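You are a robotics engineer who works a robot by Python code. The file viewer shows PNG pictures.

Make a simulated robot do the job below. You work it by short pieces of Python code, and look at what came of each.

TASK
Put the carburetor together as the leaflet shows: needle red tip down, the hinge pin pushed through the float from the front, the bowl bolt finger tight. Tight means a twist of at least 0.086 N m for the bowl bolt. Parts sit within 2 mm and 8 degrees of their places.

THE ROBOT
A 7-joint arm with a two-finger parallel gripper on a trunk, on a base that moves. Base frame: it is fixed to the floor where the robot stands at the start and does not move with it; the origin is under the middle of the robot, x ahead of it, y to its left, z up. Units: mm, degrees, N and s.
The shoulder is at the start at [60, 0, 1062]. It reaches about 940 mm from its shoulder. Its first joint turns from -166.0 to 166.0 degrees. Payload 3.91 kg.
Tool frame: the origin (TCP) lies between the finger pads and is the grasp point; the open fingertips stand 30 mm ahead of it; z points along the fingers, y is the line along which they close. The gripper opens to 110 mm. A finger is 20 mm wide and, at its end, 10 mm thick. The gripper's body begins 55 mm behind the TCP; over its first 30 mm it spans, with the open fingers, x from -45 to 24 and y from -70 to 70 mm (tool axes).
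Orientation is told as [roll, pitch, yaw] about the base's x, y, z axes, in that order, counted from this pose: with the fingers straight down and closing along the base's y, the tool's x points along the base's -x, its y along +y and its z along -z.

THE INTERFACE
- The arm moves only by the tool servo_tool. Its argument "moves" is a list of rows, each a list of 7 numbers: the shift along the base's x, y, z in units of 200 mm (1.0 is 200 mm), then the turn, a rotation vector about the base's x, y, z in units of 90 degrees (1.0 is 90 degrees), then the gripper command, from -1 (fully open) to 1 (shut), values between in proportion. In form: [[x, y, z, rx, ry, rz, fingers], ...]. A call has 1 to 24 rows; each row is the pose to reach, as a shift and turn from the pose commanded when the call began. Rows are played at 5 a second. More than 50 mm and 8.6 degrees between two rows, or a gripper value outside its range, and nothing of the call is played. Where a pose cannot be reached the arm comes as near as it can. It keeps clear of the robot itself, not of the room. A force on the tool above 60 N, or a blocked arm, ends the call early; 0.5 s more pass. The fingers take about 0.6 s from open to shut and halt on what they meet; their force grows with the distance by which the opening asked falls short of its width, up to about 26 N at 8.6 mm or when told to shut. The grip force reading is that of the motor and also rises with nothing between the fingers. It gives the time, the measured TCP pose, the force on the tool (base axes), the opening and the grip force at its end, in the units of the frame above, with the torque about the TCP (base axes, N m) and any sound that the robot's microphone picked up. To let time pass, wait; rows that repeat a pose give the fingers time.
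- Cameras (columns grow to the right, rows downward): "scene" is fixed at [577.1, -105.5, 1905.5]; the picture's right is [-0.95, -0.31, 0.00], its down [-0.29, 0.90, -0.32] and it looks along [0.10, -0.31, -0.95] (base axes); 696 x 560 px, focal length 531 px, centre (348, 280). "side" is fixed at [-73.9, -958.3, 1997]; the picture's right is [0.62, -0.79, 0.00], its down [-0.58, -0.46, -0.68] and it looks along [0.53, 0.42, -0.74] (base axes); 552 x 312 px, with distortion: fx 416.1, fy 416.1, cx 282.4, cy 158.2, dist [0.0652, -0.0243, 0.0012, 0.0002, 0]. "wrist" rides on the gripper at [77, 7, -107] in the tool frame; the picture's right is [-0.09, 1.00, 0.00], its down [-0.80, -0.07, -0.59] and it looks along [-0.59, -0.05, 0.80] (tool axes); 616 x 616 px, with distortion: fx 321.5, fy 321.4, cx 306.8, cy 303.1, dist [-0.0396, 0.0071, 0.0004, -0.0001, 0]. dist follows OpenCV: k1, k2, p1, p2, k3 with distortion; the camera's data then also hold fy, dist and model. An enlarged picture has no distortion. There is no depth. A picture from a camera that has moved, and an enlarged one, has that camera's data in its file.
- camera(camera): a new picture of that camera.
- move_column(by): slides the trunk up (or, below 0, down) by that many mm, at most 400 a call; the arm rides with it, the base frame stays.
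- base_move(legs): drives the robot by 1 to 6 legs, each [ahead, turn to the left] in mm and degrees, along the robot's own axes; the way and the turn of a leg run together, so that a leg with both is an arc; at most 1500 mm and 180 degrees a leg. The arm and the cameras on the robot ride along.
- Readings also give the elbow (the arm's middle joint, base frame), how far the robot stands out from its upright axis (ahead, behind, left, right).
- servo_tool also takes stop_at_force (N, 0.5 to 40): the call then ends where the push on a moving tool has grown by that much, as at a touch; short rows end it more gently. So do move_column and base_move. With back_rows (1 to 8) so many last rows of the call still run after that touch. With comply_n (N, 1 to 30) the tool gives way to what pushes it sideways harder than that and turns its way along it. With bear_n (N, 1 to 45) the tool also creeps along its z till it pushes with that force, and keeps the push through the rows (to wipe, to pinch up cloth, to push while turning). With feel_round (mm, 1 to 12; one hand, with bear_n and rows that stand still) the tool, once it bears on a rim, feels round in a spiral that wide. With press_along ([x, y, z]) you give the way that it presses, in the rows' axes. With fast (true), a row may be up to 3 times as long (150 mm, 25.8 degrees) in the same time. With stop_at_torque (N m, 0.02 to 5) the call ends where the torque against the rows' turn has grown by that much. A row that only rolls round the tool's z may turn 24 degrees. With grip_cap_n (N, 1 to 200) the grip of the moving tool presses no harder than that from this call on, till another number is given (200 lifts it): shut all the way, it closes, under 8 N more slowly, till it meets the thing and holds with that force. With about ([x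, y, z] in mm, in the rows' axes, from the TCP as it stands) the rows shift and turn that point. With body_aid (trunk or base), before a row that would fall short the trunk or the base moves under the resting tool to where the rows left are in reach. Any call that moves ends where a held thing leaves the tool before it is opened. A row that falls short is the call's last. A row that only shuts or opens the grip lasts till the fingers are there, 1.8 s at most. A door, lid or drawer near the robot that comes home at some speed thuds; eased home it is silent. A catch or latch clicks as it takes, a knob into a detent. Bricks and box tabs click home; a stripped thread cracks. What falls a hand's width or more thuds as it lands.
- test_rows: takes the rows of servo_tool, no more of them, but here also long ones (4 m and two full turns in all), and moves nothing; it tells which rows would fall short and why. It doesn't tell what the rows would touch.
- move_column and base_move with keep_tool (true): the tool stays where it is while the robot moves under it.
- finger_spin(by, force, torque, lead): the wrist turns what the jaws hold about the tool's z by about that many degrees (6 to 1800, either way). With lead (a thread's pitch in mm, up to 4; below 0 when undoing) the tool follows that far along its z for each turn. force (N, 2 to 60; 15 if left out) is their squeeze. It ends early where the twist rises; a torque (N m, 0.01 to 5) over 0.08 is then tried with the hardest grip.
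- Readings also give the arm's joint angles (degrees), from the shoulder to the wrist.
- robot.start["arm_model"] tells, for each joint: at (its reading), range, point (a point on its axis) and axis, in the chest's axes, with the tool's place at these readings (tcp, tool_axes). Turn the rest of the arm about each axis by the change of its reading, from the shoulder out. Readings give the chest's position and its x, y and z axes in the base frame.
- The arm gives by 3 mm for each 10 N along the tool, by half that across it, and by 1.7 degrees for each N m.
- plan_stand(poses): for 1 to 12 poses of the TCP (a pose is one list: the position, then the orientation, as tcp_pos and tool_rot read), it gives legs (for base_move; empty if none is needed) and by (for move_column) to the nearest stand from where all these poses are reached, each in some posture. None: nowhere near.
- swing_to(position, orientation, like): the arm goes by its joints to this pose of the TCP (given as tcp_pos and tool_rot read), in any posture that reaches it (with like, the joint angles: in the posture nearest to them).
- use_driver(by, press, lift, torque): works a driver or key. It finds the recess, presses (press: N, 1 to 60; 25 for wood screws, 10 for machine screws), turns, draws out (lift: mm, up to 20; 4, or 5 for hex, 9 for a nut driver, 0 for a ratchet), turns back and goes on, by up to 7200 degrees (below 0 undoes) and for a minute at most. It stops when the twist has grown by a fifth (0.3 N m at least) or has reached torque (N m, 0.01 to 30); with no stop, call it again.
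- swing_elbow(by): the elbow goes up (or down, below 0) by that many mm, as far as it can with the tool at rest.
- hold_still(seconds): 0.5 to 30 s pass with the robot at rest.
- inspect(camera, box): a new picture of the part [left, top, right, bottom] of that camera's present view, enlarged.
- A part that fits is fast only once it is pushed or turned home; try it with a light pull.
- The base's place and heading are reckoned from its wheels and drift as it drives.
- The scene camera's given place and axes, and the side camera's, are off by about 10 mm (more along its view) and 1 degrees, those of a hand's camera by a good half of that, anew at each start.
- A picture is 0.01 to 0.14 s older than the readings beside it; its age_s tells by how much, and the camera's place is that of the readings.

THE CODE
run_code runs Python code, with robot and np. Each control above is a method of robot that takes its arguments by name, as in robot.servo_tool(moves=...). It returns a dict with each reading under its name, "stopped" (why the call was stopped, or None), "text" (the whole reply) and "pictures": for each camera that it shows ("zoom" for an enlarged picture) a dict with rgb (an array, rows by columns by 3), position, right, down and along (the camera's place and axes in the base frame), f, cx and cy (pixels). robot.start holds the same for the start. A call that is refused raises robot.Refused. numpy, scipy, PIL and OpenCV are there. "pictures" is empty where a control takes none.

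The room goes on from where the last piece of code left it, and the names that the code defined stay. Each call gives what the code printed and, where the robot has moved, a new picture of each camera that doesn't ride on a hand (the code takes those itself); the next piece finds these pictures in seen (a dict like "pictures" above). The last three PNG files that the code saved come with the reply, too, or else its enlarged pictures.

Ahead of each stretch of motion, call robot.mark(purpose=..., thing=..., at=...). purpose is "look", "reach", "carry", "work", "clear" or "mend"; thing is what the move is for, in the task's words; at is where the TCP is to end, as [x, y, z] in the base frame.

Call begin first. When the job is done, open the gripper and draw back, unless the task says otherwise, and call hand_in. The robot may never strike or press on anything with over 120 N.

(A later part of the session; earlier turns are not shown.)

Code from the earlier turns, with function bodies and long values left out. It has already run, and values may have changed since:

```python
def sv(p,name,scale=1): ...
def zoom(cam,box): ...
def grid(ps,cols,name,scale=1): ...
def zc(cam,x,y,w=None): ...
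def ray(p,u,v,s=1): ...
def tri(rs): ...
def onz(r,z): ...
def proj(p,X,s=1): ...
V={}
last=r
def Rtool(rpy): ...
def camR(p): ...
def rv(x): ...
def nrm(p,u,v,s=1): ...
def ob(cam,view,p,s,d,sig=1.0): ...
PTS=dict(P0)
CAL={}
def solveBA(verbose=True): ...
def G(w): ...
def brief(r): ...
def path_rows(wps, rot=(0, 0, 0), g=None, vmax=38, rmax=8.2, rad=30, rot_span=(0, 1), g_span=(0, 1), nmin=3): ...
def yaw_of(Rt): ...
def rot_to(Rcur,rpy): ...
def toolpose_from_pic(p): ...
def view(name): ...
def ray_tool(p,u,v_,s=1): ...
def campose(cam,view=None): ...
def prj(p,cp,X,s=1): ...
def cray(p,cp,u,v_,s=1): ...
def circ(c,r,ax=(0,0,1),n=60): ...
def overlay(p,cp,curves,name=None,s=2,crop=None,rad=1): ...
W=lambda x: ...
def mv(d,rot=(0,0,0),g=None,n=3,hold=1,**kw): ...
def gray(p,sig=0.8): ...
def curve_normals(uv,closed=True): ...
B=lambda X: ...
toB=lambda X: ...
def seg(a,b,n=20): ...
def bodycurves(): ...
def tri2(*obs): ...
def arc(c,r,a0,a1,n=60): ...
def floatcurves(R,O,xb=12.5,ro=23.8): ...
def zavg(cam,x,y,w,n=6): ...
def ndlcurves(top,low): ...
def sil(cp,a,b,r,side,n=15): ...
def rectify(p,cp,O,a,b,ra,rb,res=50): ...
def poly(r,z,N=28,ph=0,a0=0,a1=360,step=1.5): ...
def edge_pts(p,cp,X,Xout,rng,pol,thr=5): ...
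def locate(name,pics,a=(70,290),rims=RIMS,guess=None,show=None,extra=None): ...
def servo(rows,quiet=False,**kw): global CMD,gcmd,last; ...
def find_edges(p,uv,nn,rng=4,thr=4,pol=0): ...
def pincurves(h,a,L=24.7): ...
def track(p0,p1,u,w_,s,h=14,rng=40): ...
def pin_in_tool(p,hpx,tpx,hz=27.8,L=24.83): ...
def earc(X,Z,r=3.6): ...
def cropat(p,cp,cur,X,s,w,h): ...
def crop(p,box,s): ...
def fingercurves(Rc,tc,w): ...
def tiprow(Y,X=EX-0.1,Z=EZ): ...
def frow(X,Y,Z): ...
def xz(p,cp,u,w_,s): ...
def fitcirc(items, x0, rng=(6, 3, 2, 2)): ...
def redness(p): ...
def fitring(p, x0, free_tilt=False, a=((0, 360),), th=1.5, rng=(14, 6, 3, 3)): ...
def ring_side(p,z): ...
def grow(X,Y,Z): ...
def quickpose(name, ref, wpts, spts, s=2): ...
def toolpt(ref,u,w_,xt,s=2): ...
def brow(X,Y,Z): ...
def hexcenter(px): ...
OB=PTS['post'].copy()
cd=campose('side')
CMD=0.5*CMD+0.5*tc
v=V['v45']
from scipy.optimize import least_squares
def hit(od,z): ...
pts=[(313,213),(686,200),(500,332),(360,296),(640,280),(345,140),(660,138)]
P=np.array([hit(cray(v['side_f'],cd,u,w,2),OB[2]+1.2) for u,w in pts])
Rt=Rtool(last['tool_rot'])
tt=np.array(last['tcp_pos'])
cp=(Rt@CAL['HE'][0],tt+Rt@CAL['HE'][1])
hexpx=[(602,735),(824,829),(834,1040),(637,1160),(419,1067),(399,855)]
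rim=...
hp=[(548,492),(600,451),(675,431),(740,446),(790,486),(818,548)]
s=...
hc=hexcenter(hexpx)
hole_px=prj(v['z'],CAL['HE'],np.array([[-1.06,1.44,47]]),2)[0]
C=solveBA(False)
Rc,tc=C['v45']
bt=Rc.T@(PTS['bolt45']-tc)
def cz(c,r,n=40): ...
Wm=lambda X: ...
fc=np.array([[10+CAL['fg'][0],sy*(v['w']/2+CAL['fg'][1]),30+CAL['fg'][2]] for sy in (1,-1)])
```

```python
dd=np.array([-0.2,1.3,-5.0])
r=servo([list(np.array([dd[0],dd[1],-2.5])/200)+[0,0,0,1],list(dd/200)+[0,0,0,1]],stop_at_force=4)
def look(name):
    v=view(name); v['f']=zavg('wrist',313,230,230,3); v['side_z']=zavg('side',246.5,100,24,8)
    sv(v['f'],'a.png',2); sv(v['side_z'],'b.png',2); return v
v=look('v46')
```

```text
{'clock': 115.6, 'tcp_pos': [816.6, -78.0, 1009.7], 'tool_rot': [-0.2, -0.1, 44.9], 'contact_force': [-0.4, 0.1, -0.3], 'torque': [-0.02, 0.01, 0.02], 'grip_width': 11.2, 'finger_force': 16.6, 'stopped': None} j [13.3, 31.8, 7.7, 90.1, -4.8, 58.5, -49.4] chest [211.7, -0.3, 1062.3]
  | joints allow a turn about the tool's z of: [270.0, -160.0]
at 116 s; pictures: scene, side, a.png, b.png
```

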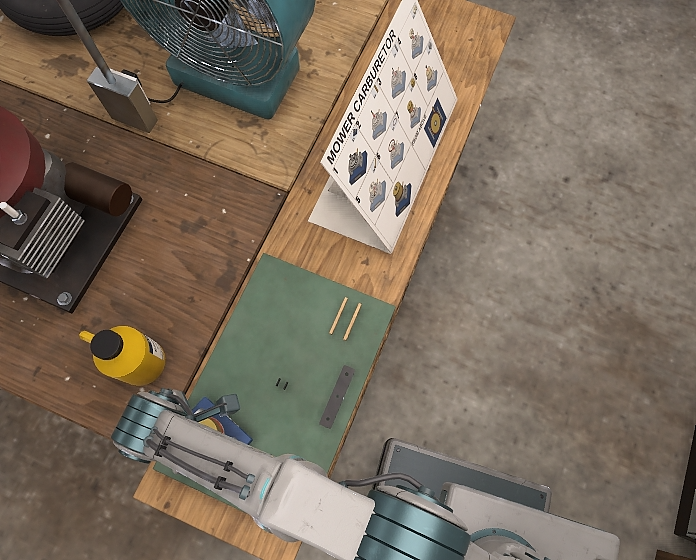

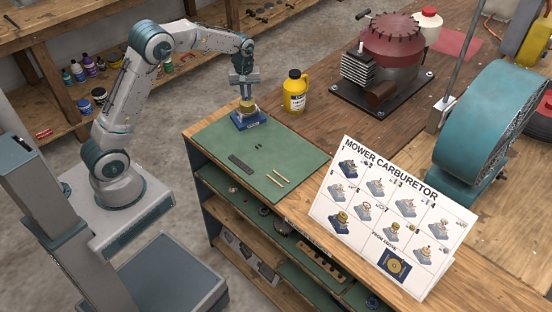

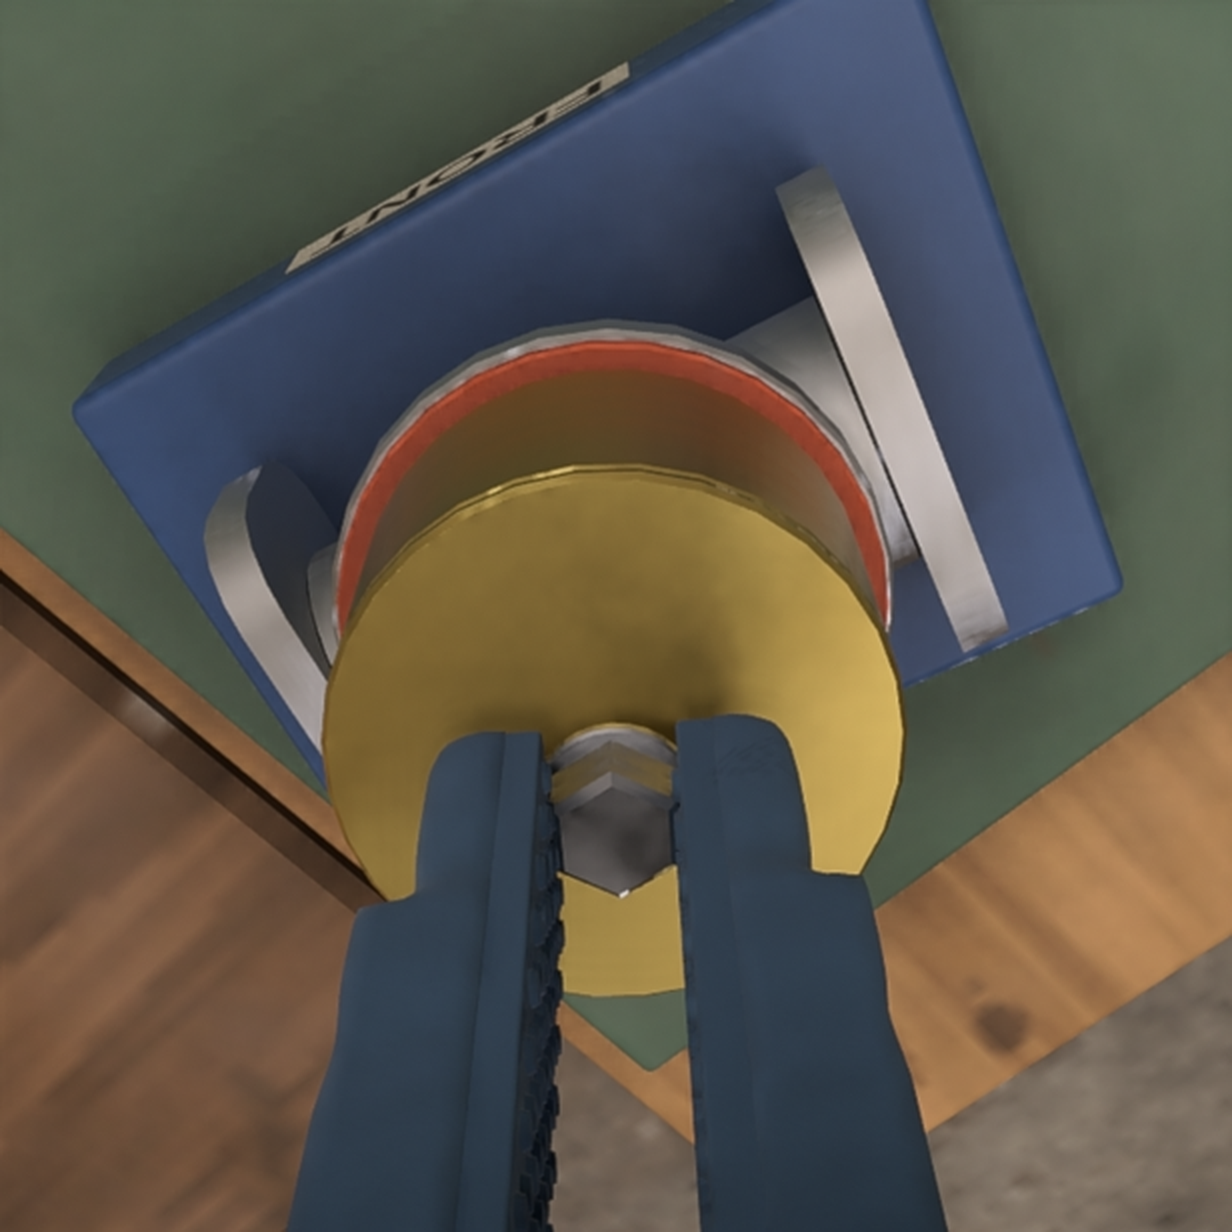

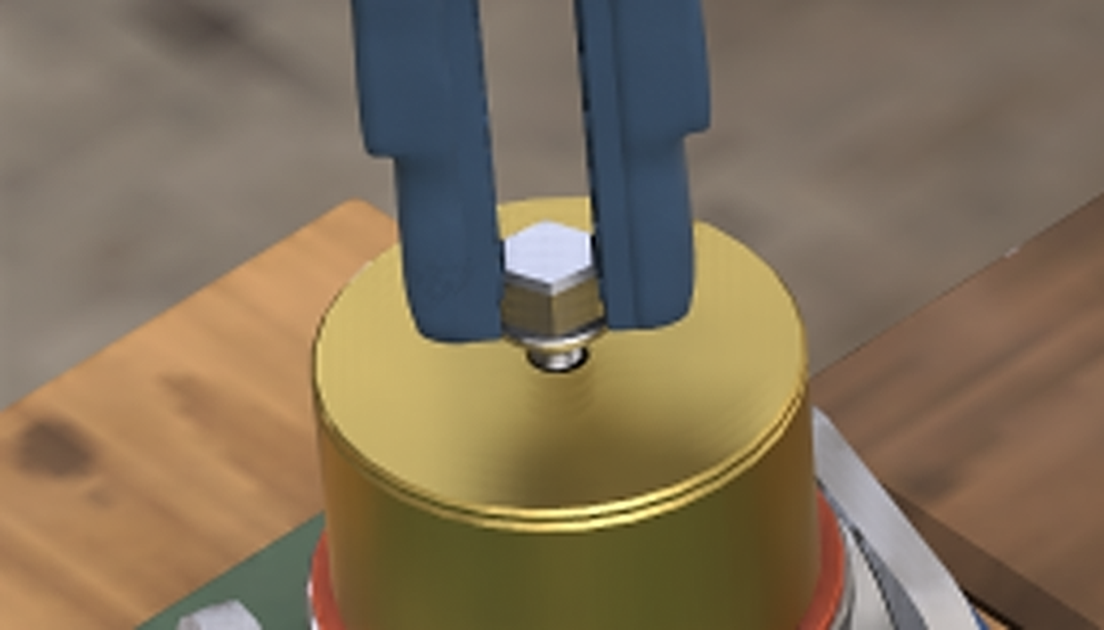

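```python
v0=V['v45']; v=V['v46']
R0,t0=CAL['v45']
feat=[(97,403),(1125,579),(787,183),(970,635),(308,266),(641,64),(903,553)]
cp0=campose('wrist','v45')
zs=[PTS['baseFR'][2],PTS['baseBL'][2],915,925,885,885,925]
X=[hit(cray(v0['f'],cp0,u,w,2),z) for (u,w),z in zip(feat,zs)]
px=[track(v0['f'],v['f'],u,w,2,10,20) for u,w in feat]
sp=track(v0['side_z'],v['side_z'],559,240,2,24,30); sp=(sp[0],sp[1]-22)
def fres(x):
    R=rv(x[3:])@R0;t=t0+x[:3]
    cp=(R@CAL['HE'][0],t+R@CAL['HE'][1])
    return np.r_[(prj(v['f'],cp,np.array(X),2)-px).ravel(),(prj(v['side_z'],CAL['side'],(t+R@bt)[None],2)-prj(v['side_z'],CAL['side'],(t0+R0@bt)[None],2)-(np.array(sp)-[559,218])).ravel()*2,x[3:]/0.2]
s=least_squares(fres,np.zeros(6)); print(s.x,s.fun)
Rc=rv(s.x[3:])@R0;tc=t0+s.x[:3]
print('tip',tc+Rc@(bt+[0,0,16.8]),'post',PTS['post'],'hole',PTS['hole'],'top',tc+Rc@bt)
```

```text
[-0.56  1.76 -5.92  0.02  0.02 -0.07] [-0.69  0.14 -0.03 -0.81 -0.97 -0.57  0.79  0.39 -0.17 -0.06  0.23 -0.89  1.05  3.36 -0.11 -0.81  0.12  0.09 -0.36]
tip [815.11 -77.61 968.03] post [815.54 -77.53 967.55] hole [815.17 -77.86 969.61] top [815.05 -77.61 984.83]
at 116 s; pictures: none, as the robot has not moved
```

```python
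r=servo([[0,0,0,0,0,0,1]]*4,bear_n=4)
v=look('v47')
def topz(v,ref=(559,218)):
    sp=track(V['v45']['side_z'],v['side_z'],559,240,2,24,50); sp=(sp[0],sp[1]-22); return sp,axis_hit(v['side_z'],*sp)
def axis_hit(p,u,w):
    o,d=cray(p,CAL['side'],u,w,2); h=d[:2]/np.linalg.norm(d[:2]); t=((PTS['post'][:2]-o[:2])@h)/(d[:2]@h); return o+d*t
print(topz(V['v46']),topz(v))
```

```text
{'clock': 116.6, 'tcp_pos': [815.2, -77.1, 1008.1], 'tool_rot': [-0.3, -0.1, 44.9], 'contact_force': [0.1, 0.1, 3.9], 'torque': [-0.06, 0.01, 0.0], 'grip_width': 11.2, 'finger_force': 16.1, 'stopped': None} j [13.3, 31.9, 7.7, 90.1, -4.9, 58.1, -49.3] chest [211.4, -0.3, 1062.4]
  | mean force: [0.19, -0.01, 1.73]
  | joints allow a turn about the tool's z of: [270.0, -160.0]
((np.float64(548.0688095092773), np.float64(253.9806508012116)), array([815.34, -77.33, 984.44])) ((np.float64(551.1667935401201), np.float64(266.9226678609848)), array([815.5 , -77.49, 982.45]))
at 117 s; pictures: scene, side, a.png, b.png
```

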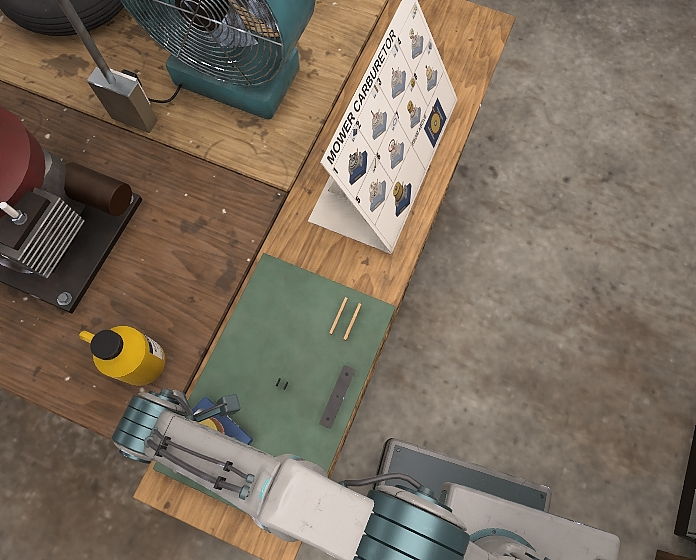

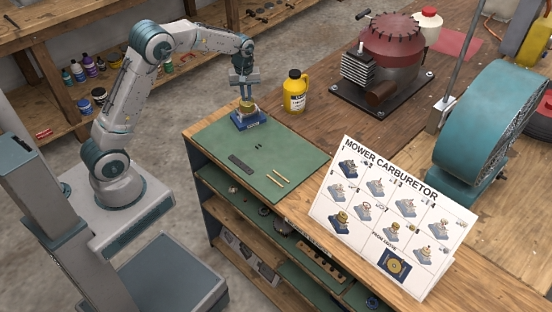

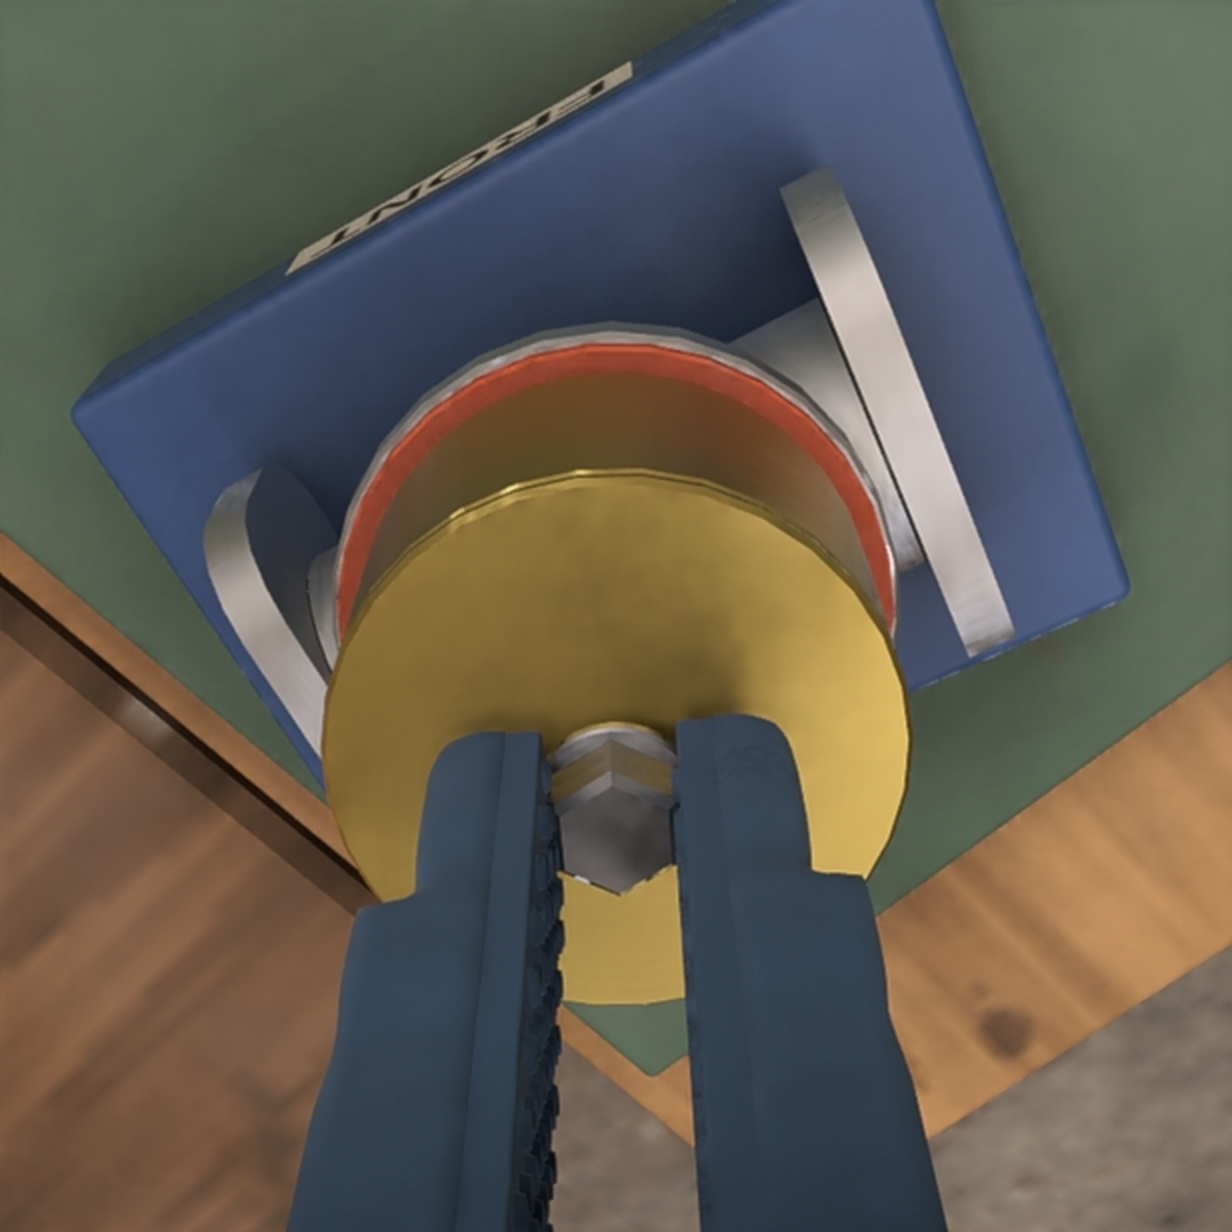

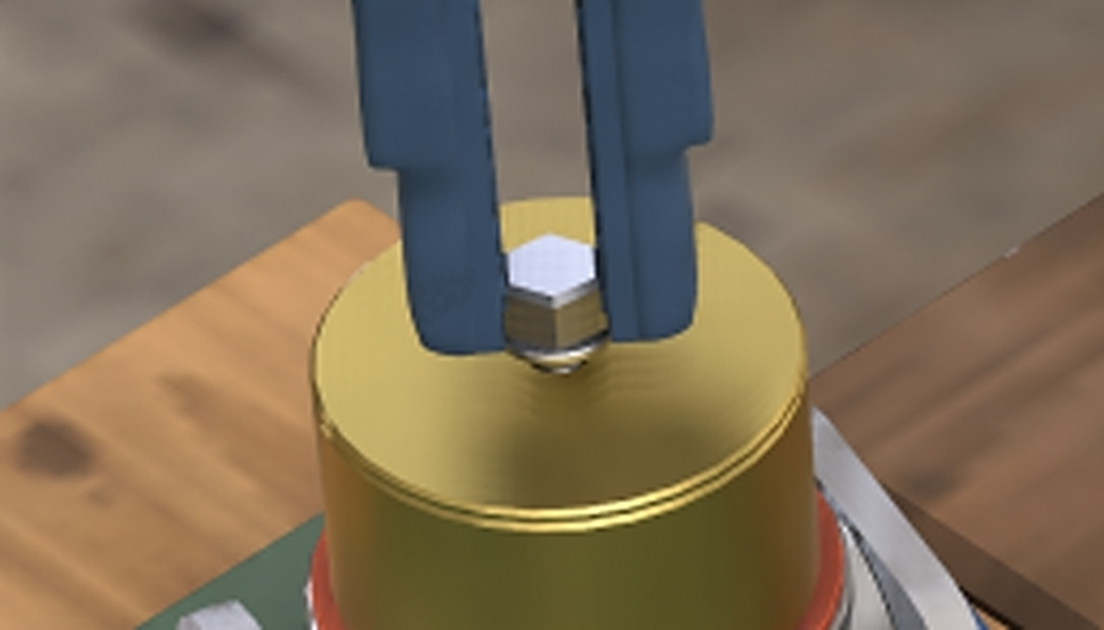

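```python
robot.mark(purpose='work',thing='bowl bolt',at=[float(OB[0]),float(OB[1]),1004.0])
angs=[16,40,64,88,112,136,160,180]
r=servo([[0,0,0,0,0,-a/90*0.999,1] for a in angs],bear_n=4,stop_at_torque=0.1)
v=look('v48')
print(topz(v))
```

```text
{'clock': 119.0, 'tcp_pos': [815.2, -78.4, 1007.4], 'tool_rot': [0.2, 0.0, -134.5], 'contact_force': [-0.8, -0.1, 5.6], 'torque': [0.03, 0.05, 0.04], 'grip_width': 11.2, 'finger_force': 16.8, 'stopped': None} j [-14.5, 35.4, -32.6, 90.2, 20.9, 60.4, 110.7] chest [211.3, -0.3, 1062.4]
  | joints allow a turn about the tool's z of: [90.0, -340.0]
((np.float64(551.07758397609), np.float64(270.1609827429056)), array([815.47, -77.46, 981.96]))
at 119 s; pictures: scene, side, a.png, b.png
```

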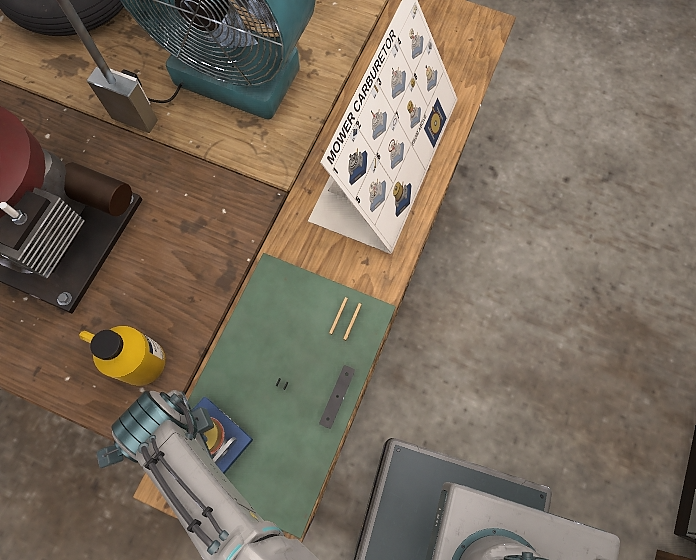

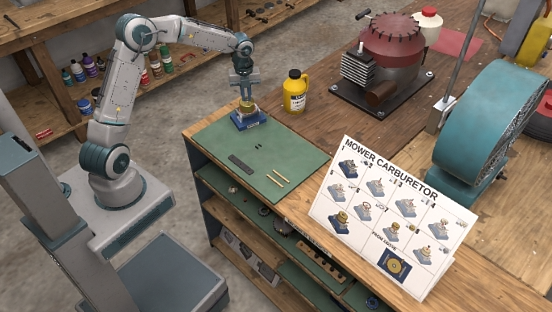

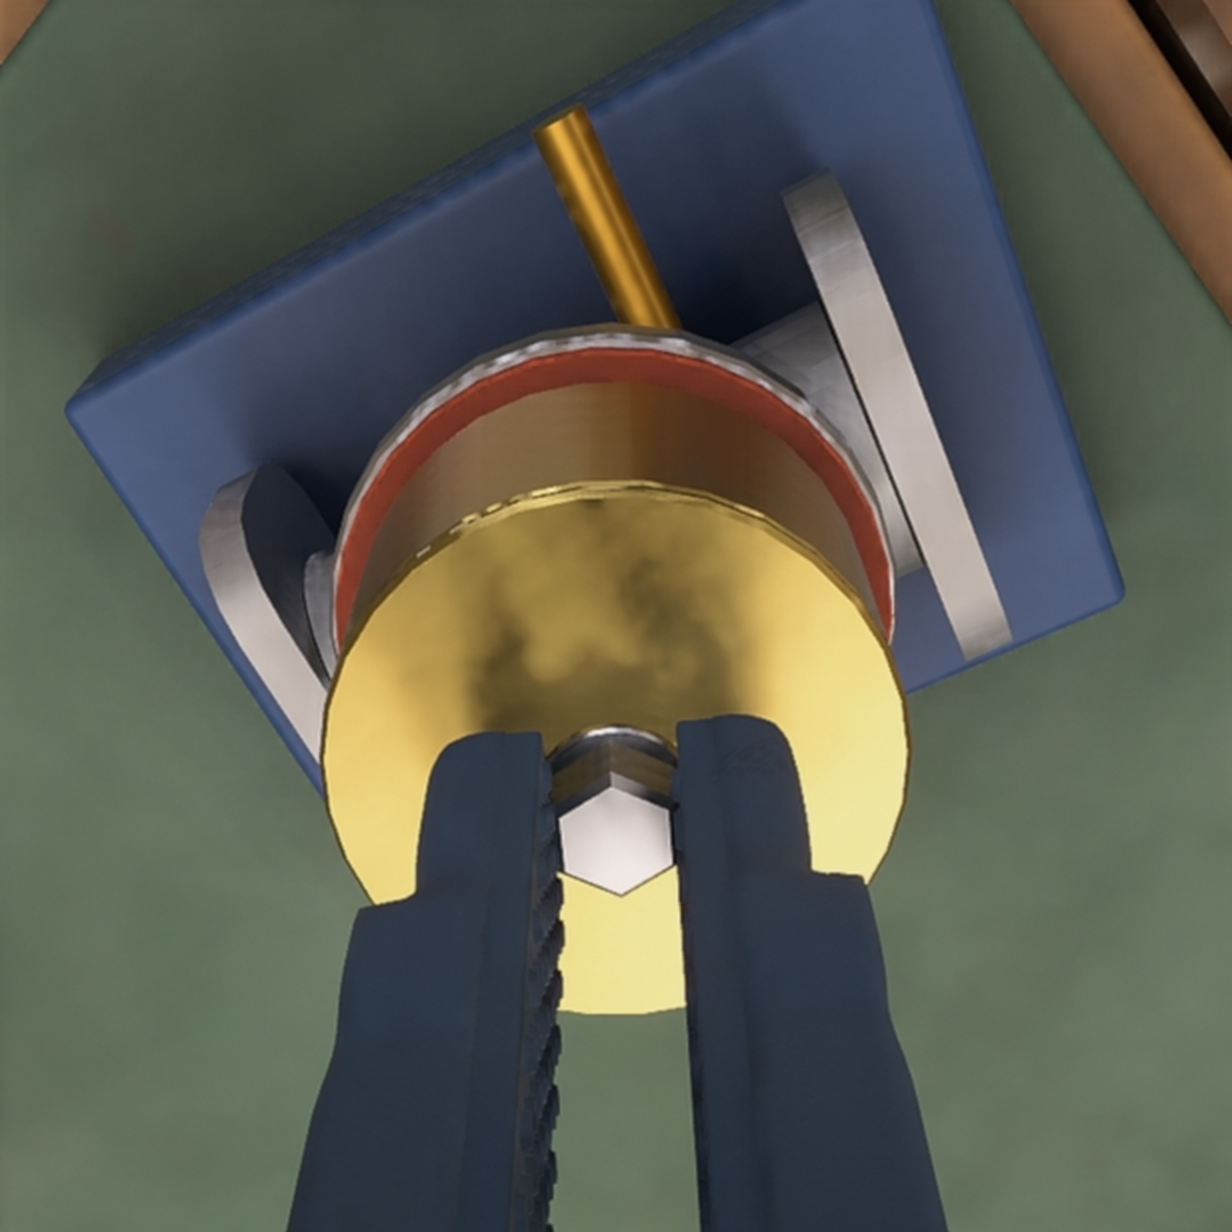

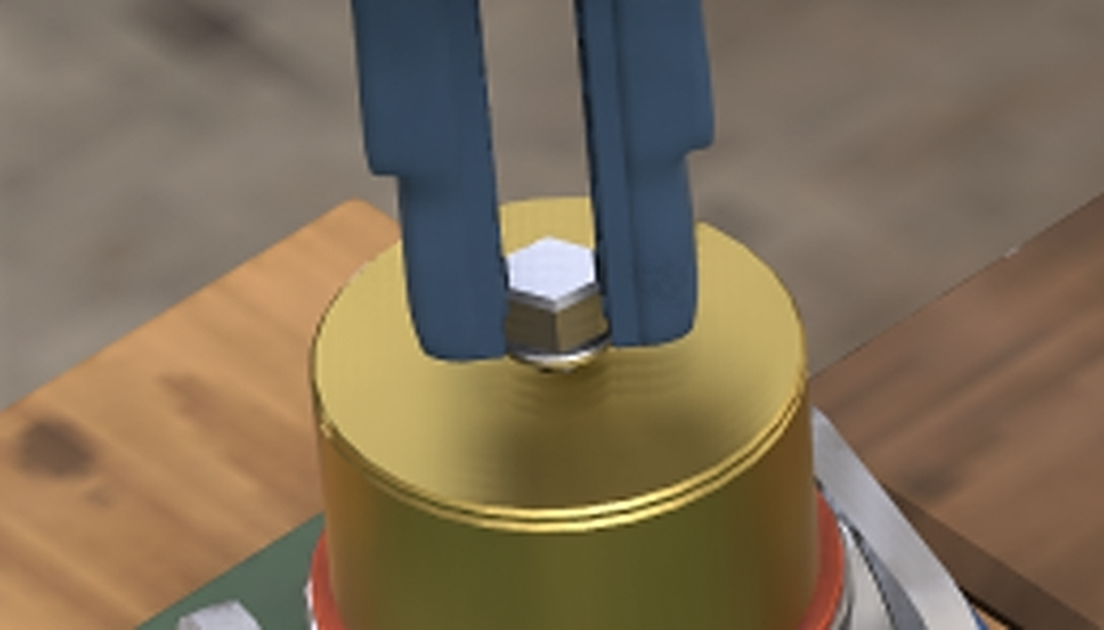

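```python
r=servo([[0,0,0,0,0,0,1]]*3,bear_n=1,grip_cap_n=200)
r=robot.finger_spin(by=720,force=15,torque=0.14,lead=1.0); last=r; print(r['text'])
v=look('v49')
```

```text
{'clock': 119.8, 'tcp_pos': [815.2, -78.4, 1007.4], 'tool_rot': [0.2, -0.1, -134.6], 'contact_force': [-0.2, -0.8, 0.3], 'torque': [0.0, -0.05, 0.0], 'grip_width': 11.2, 'finger_force': 16.0, 'stopped': None} j [-14.6, 35.4, -32.7, 90.3, 20.9, 60.4, 110.8] chest [211.6, -0.3, 1062.3]
  | mean force: [-0.51, -0.31, 2.02]
  | joints allow a turn about the tool's z of: [90.0, -340.0]
clock: 149.3
tcp_pos: [815.8, -76.4, 1004.4]
tool_rot: [-0.1, 0.3, -135.0]
contact_force: [-0.9, 0.1, -0.2]
mean force: [-0.15, -0.2, -0.33]
torque: [0.0, 0.0, -0.01]
grip_width: 19.3
finger_force: 0.1
joint angles: [-13.2, 35.3, -30.7, 90.3, 20.1, 60.0, 111.8]
elbow: [517.5, 35.6, 1352.5]
trunk travel left (down, up): [-507.0, 103.0]
robot x, y, heading: [208.2, -1.1, 0.0]
stands out: [690.0, 250.0, 258.0, 258.0]
chest position: [211.7, -0.3, 1062.3]
chest axes: [[1.0, -0.0023, -0.0001], [0.0023, 1.0, -0.0001], [0.0001, 0.0001, 1.0]]
fingers rolled: 720.0
strokes: 5
at 149 s; pictures: scene, side, a.png, b.png
```

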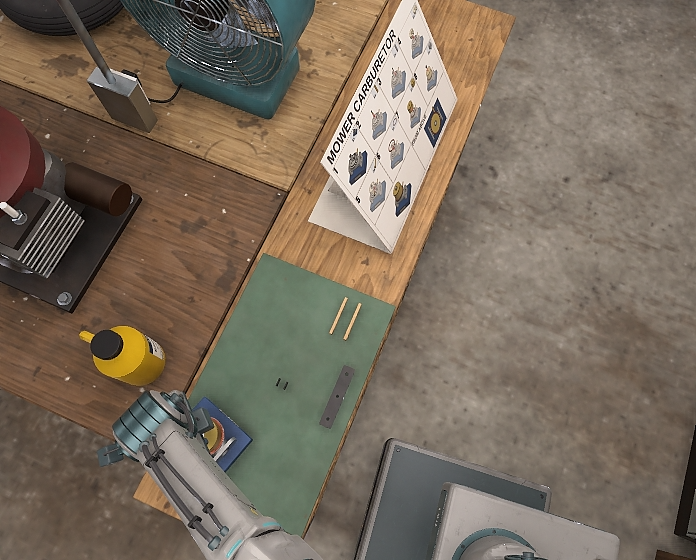

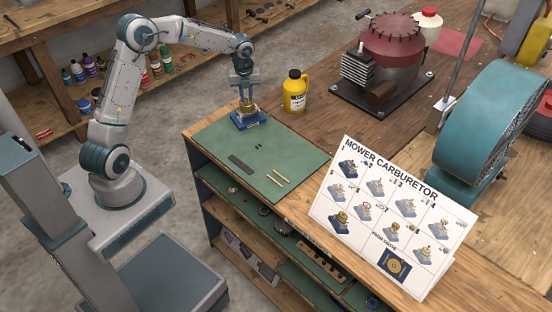

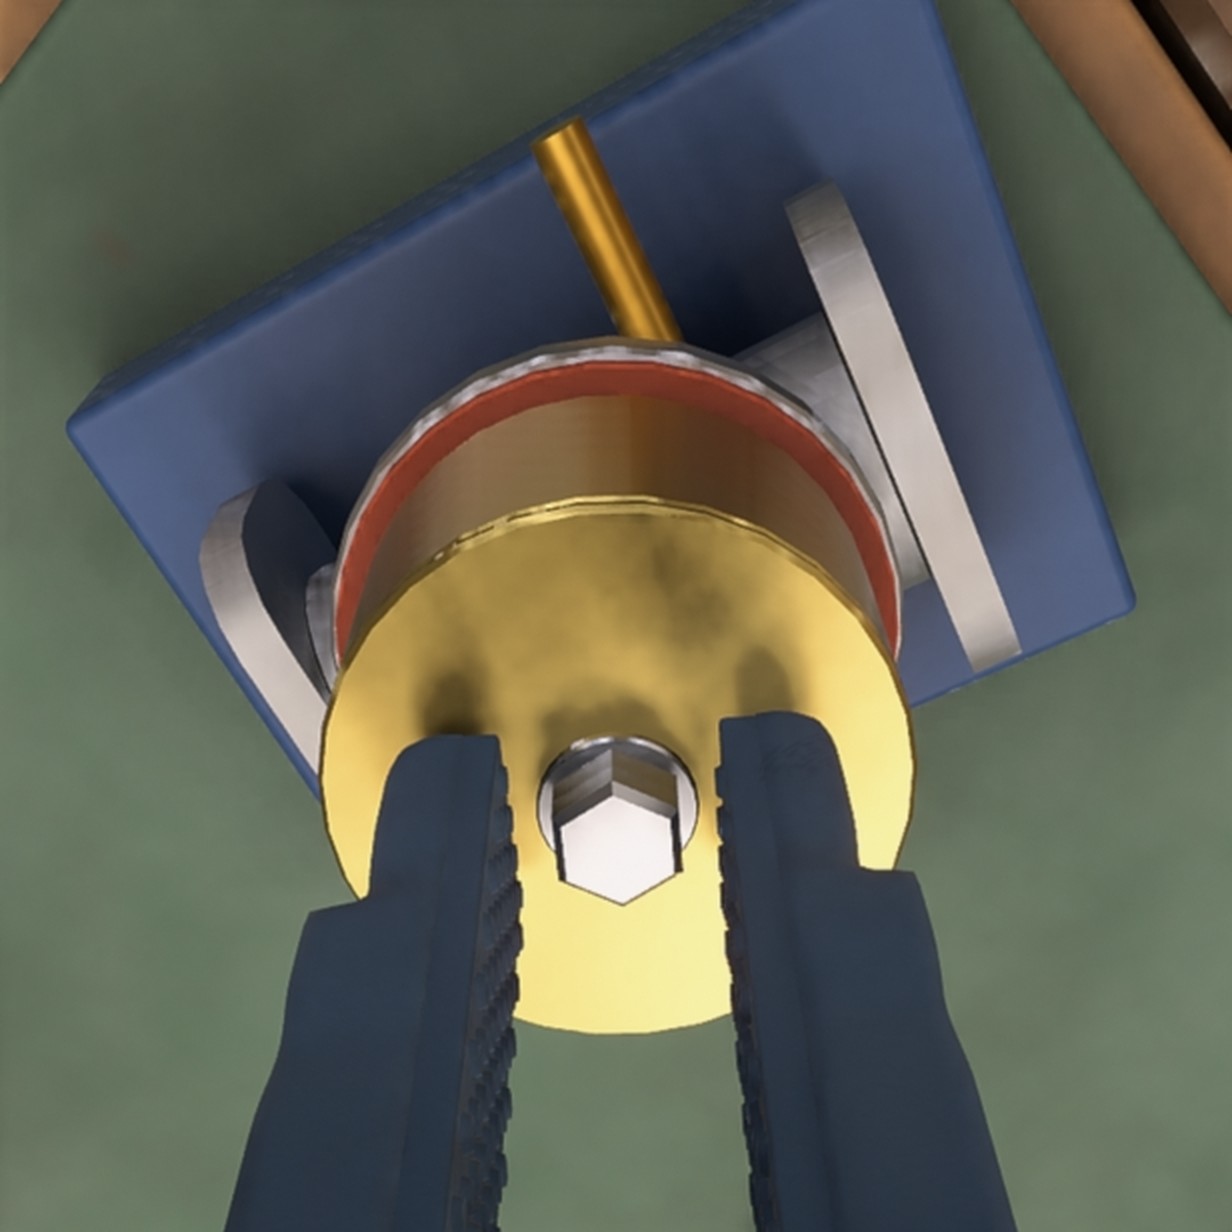

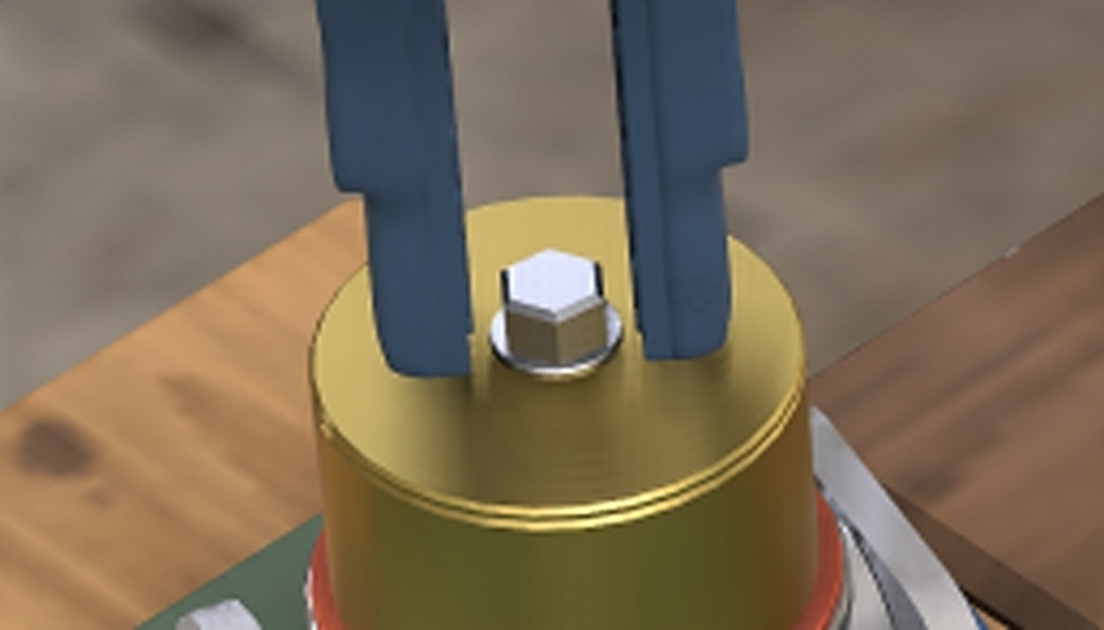

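```python
def top2(v):
    sp=track(V['v48']['side_z'],v['side_z'],551,275,2,18,30); return axis_hit(v['side_z'],sp[0],sp[1]-275+270.16)
print(top2(V['v48']),top2(V['v49']))
r=robot.finger_spin(by=900,force=15,torque=0.14,lead=1.0); last=r; print(r['text'])
v=look('v50'); print(top2(v))
```

```text
[815.46 -77.45 981.95] [815.47 -77.46 980.07]
clock: 178.7
tcp_pos: [817.3, -76.2, 1002.5]
tool_rot: [0.3, -0.3, -88.4]
contact_force: [0.2, -0.4, 0.1]
mean force: [-0.27, 0.53, 0.35]
torque: [0.0, -0.01, 0.03]
grip_width: 19.3
finger_force: 0.0
joint angles: [-6.4, 33.4, -20.3, 90.6, 12.8, 58.0, 70.6]
elbow: [507.9, 14.2, 1360.4]
trunk travel left (down, up): [-507.0, 103.0]
robot x, y, heading: [208.2, -1.1, 0.0]
stands out: [661.0, 250.0, 258.0, 258.0]
chest position: [211.7, -0.3, 1062.3]
chest axes: [[1.0, -0.0024, -0.0001], [0.0024, 1.0, -0.0001], [0.0001, 0.0001, 1.0]]
fingers rolled: 549.0
strokes: 5
stopped: the twist at the wrist rose to the torque asked for
[810.98 -73.   988.92]
at 179 s; pictures: scene, side, a.png, b.png
```

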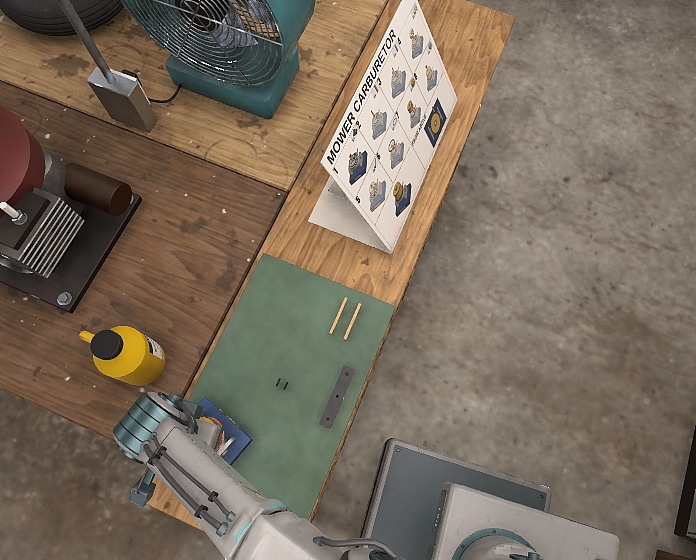

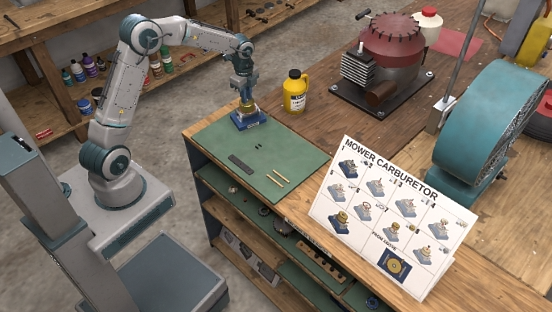

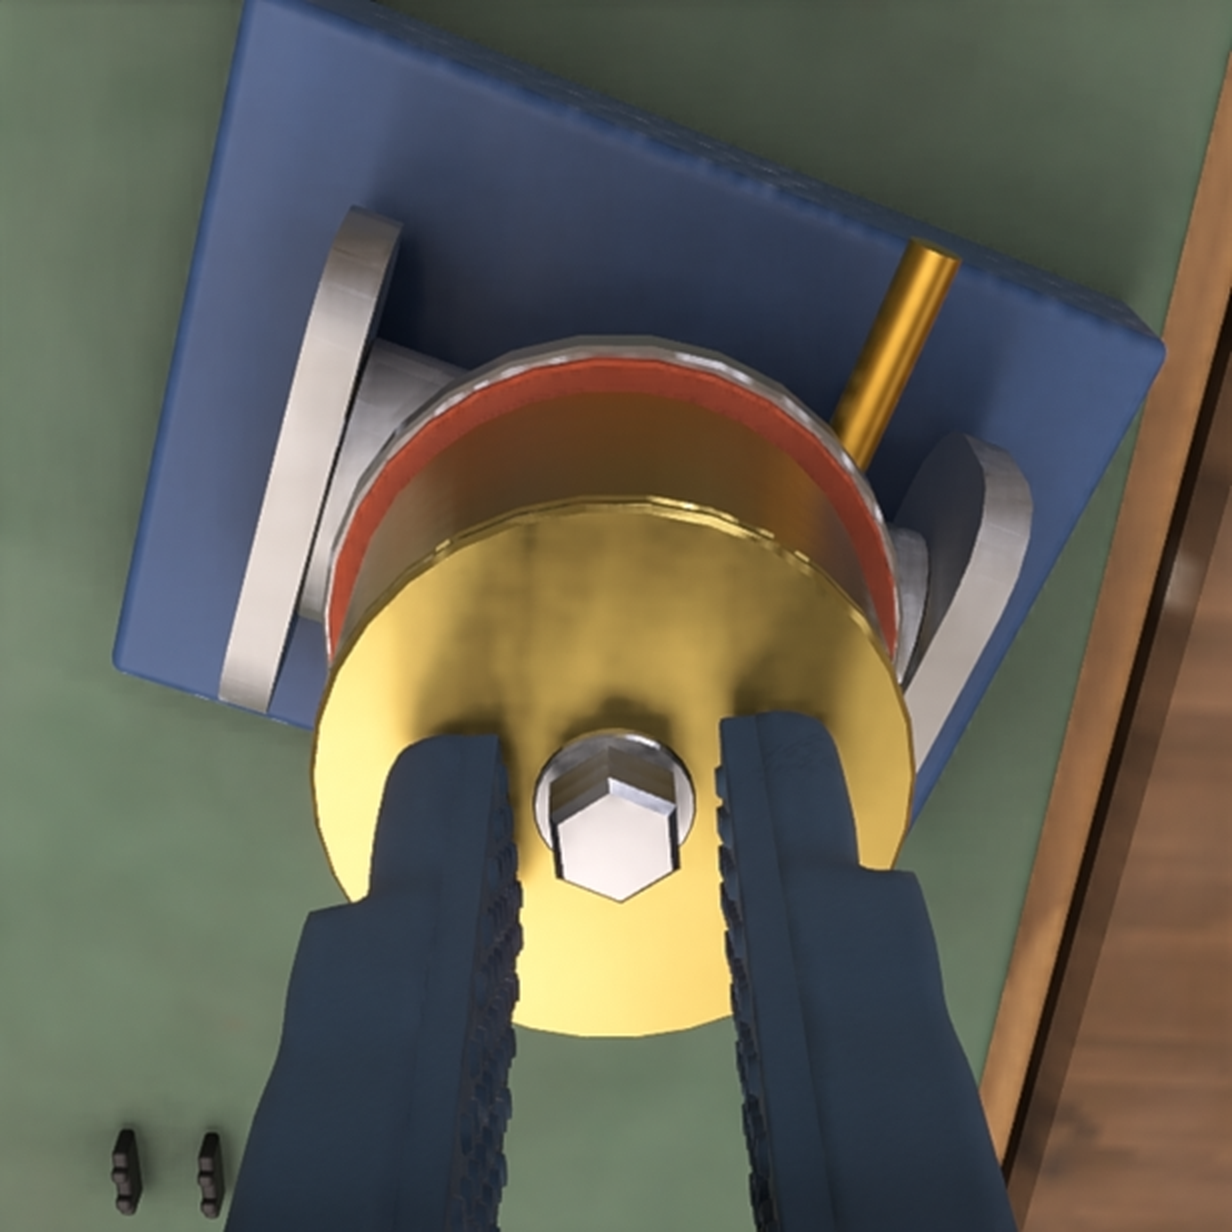

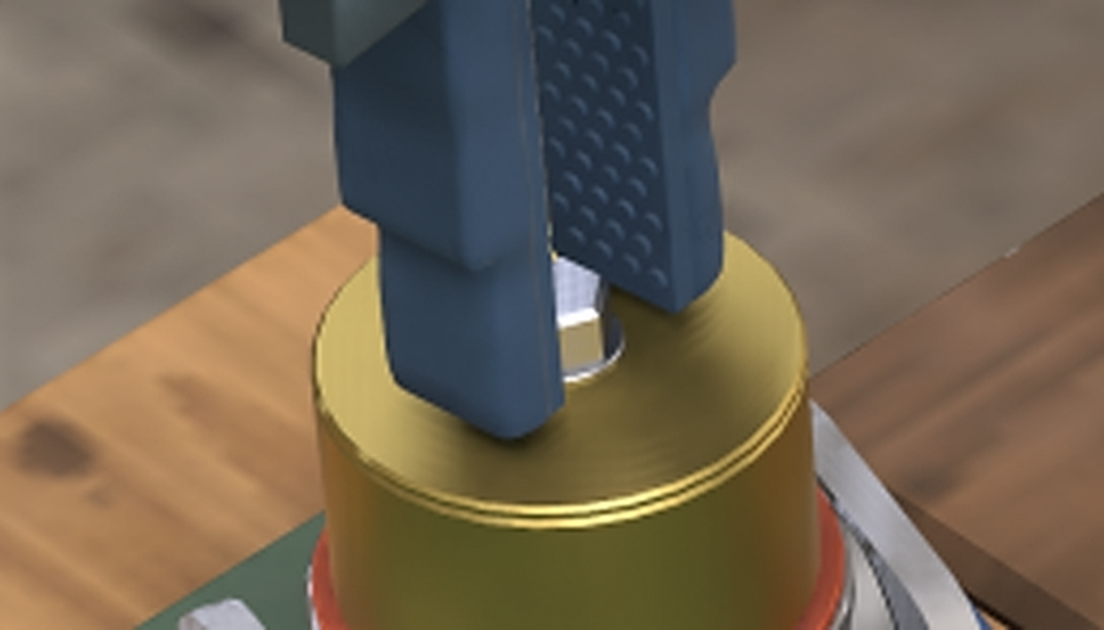

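```python
v=V['v50']; v['side_f']=zavg('side',249,106,46,6); sv(v['side_f'],'a.png',2)
v0=V['v45']
fe=[((93,522),885),((968,595),885),((240,390),935),((800,553),900),((270,497),925)]
A=[];Bq=[]
for (u,w),z in fe:
    u2,w2=track(v0['side_f'],v['side_f'],u,w,2,8,8)
    A.append(hit(cray(v0['side_f'],CAL['side'],u,w,2),z)[:2]);Bq.append(hit(cray(v['side_f'],CAL['side'],u2,w2,2),z)[:2])
A=np.array(A)-OB[:2];Bq=np.array(Bq)-OB[:2]
s=least_squares(lambda x:((A@rv([0,0,x[2]])[:2,:2].T+x[:2])-Bq).ravel(),[0,0,0]); print(s.x,s.fun)
v['z']=zavg('wrist',313,262,60,4); sv(v['z'],'b.png',2)
```

```text
[ 0.34  0.2  -0.11] [ 0.07 -0.03  0.09 -0.01 -0.05  0.06 -0.08  0.   -0.03 -0.04]
at 179 s; pictures: a.png, b.png
```

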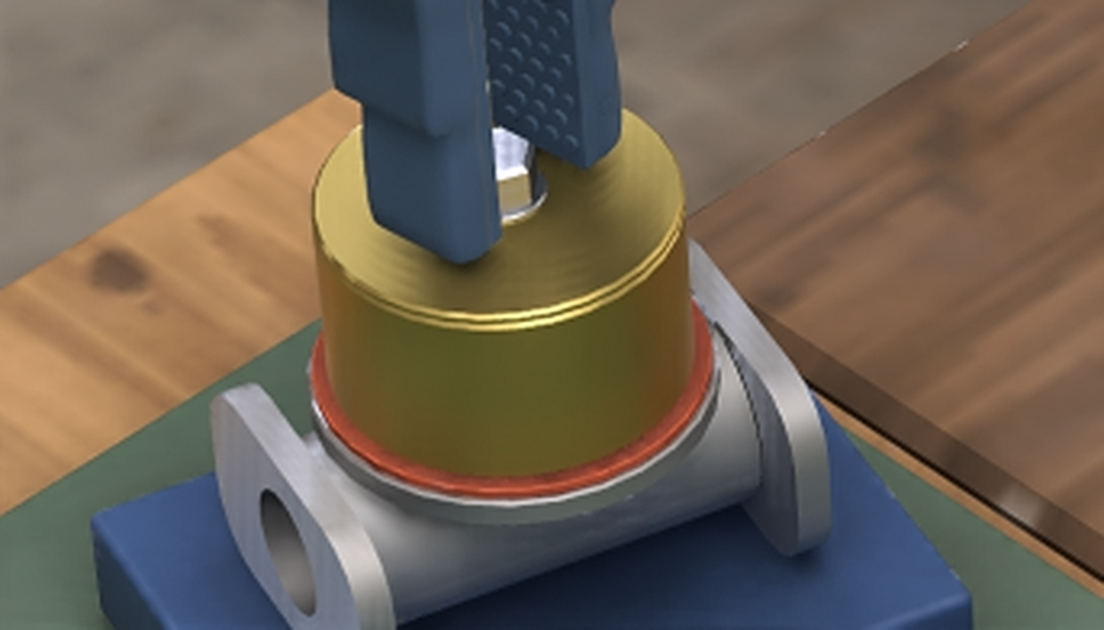

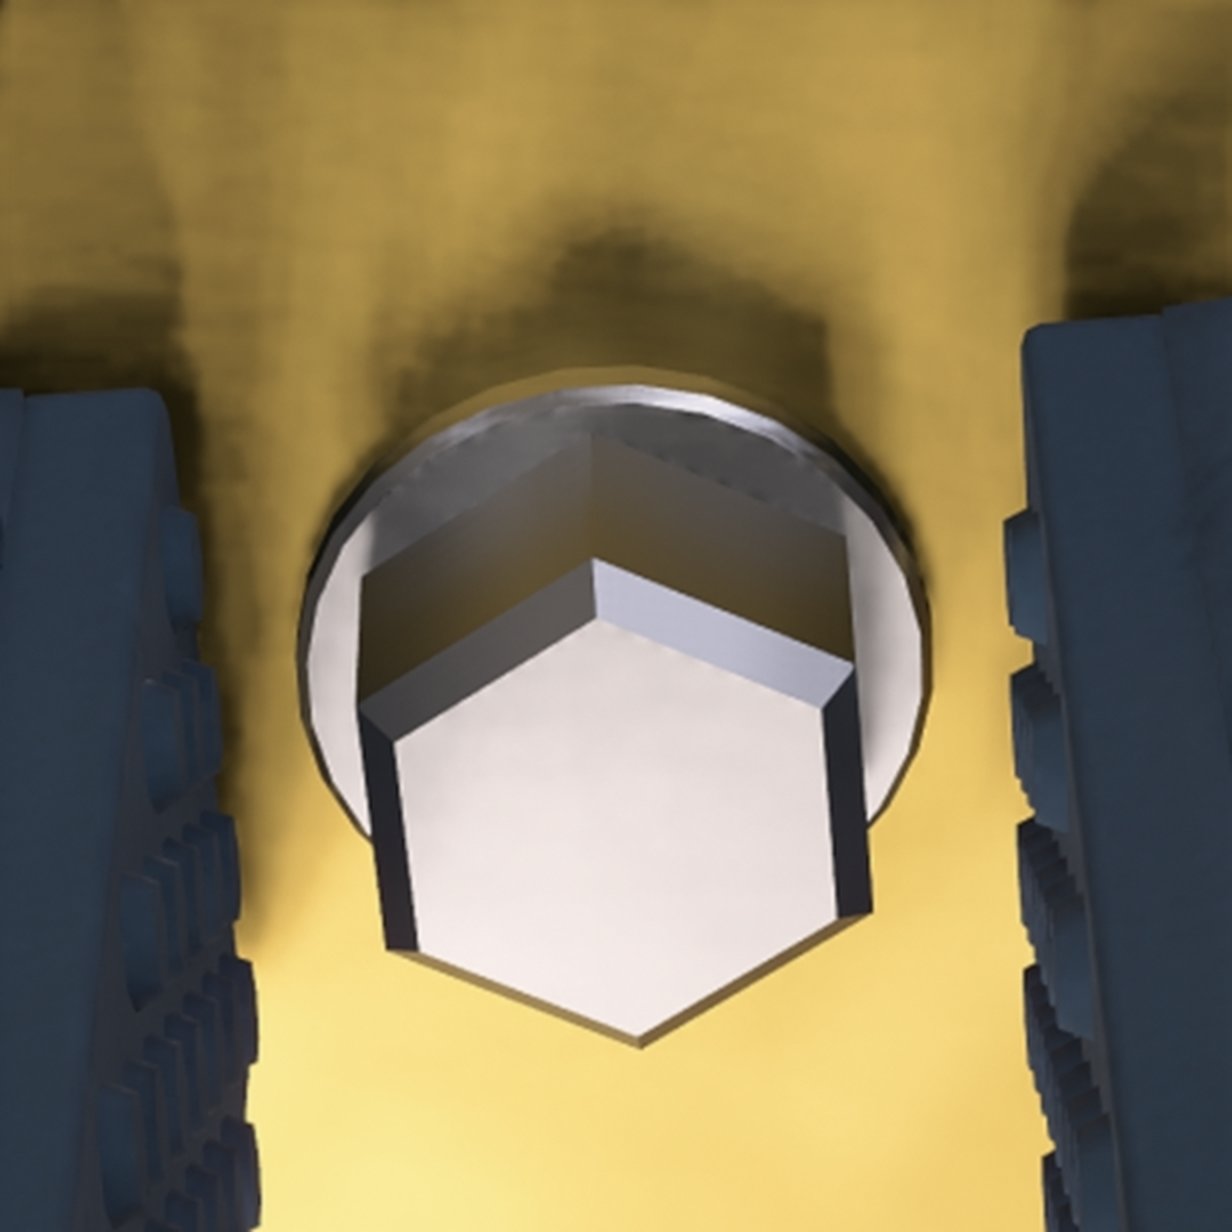

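```python
CMD=np.array([815.6,-77.5,1003.])
robot.mark(purpose='clear',thing='bowl bolt',at=[725.,-77.,1103.])
rows=path_rows([(0,0,55),(-90,0,100)],g=-1,vmax=32,rad=28,g_span=(0.15,0.9))
r=servo(rows)
v=view('v51'); v['side_f']=zavg('side',249,106,46,6); sv(v['side_f'],'a.png',2)
v['side_z']=zavg('side',246.5,100,24,8); sv(v['side_z'],'b.png',2)
sv(v['full'],'c.png',2)
```

```text
{'clock': 180.6, 'tcp_pos': [727.7, -77.4, 1102.6], 'tool_rot': [0.6, -0.3, -88.7], 'contact_force': [-1.0, -0.1, -0.6], 'torque': [-0.01, 0.01, 0.0], 'grip_width': 110.0, 'finger_force': 0.0, 'stopped': None} j [-10.2, 14.7, -23.3, 101.3, 6.3, 64.6, 73.4] chest [211.5, -0.3, 1062.3]
  | joints allow a turn about the tool's z of: [150.0, -260.0]
at 181 s; pictures: scene, side, a.png, b.png, c.png
```

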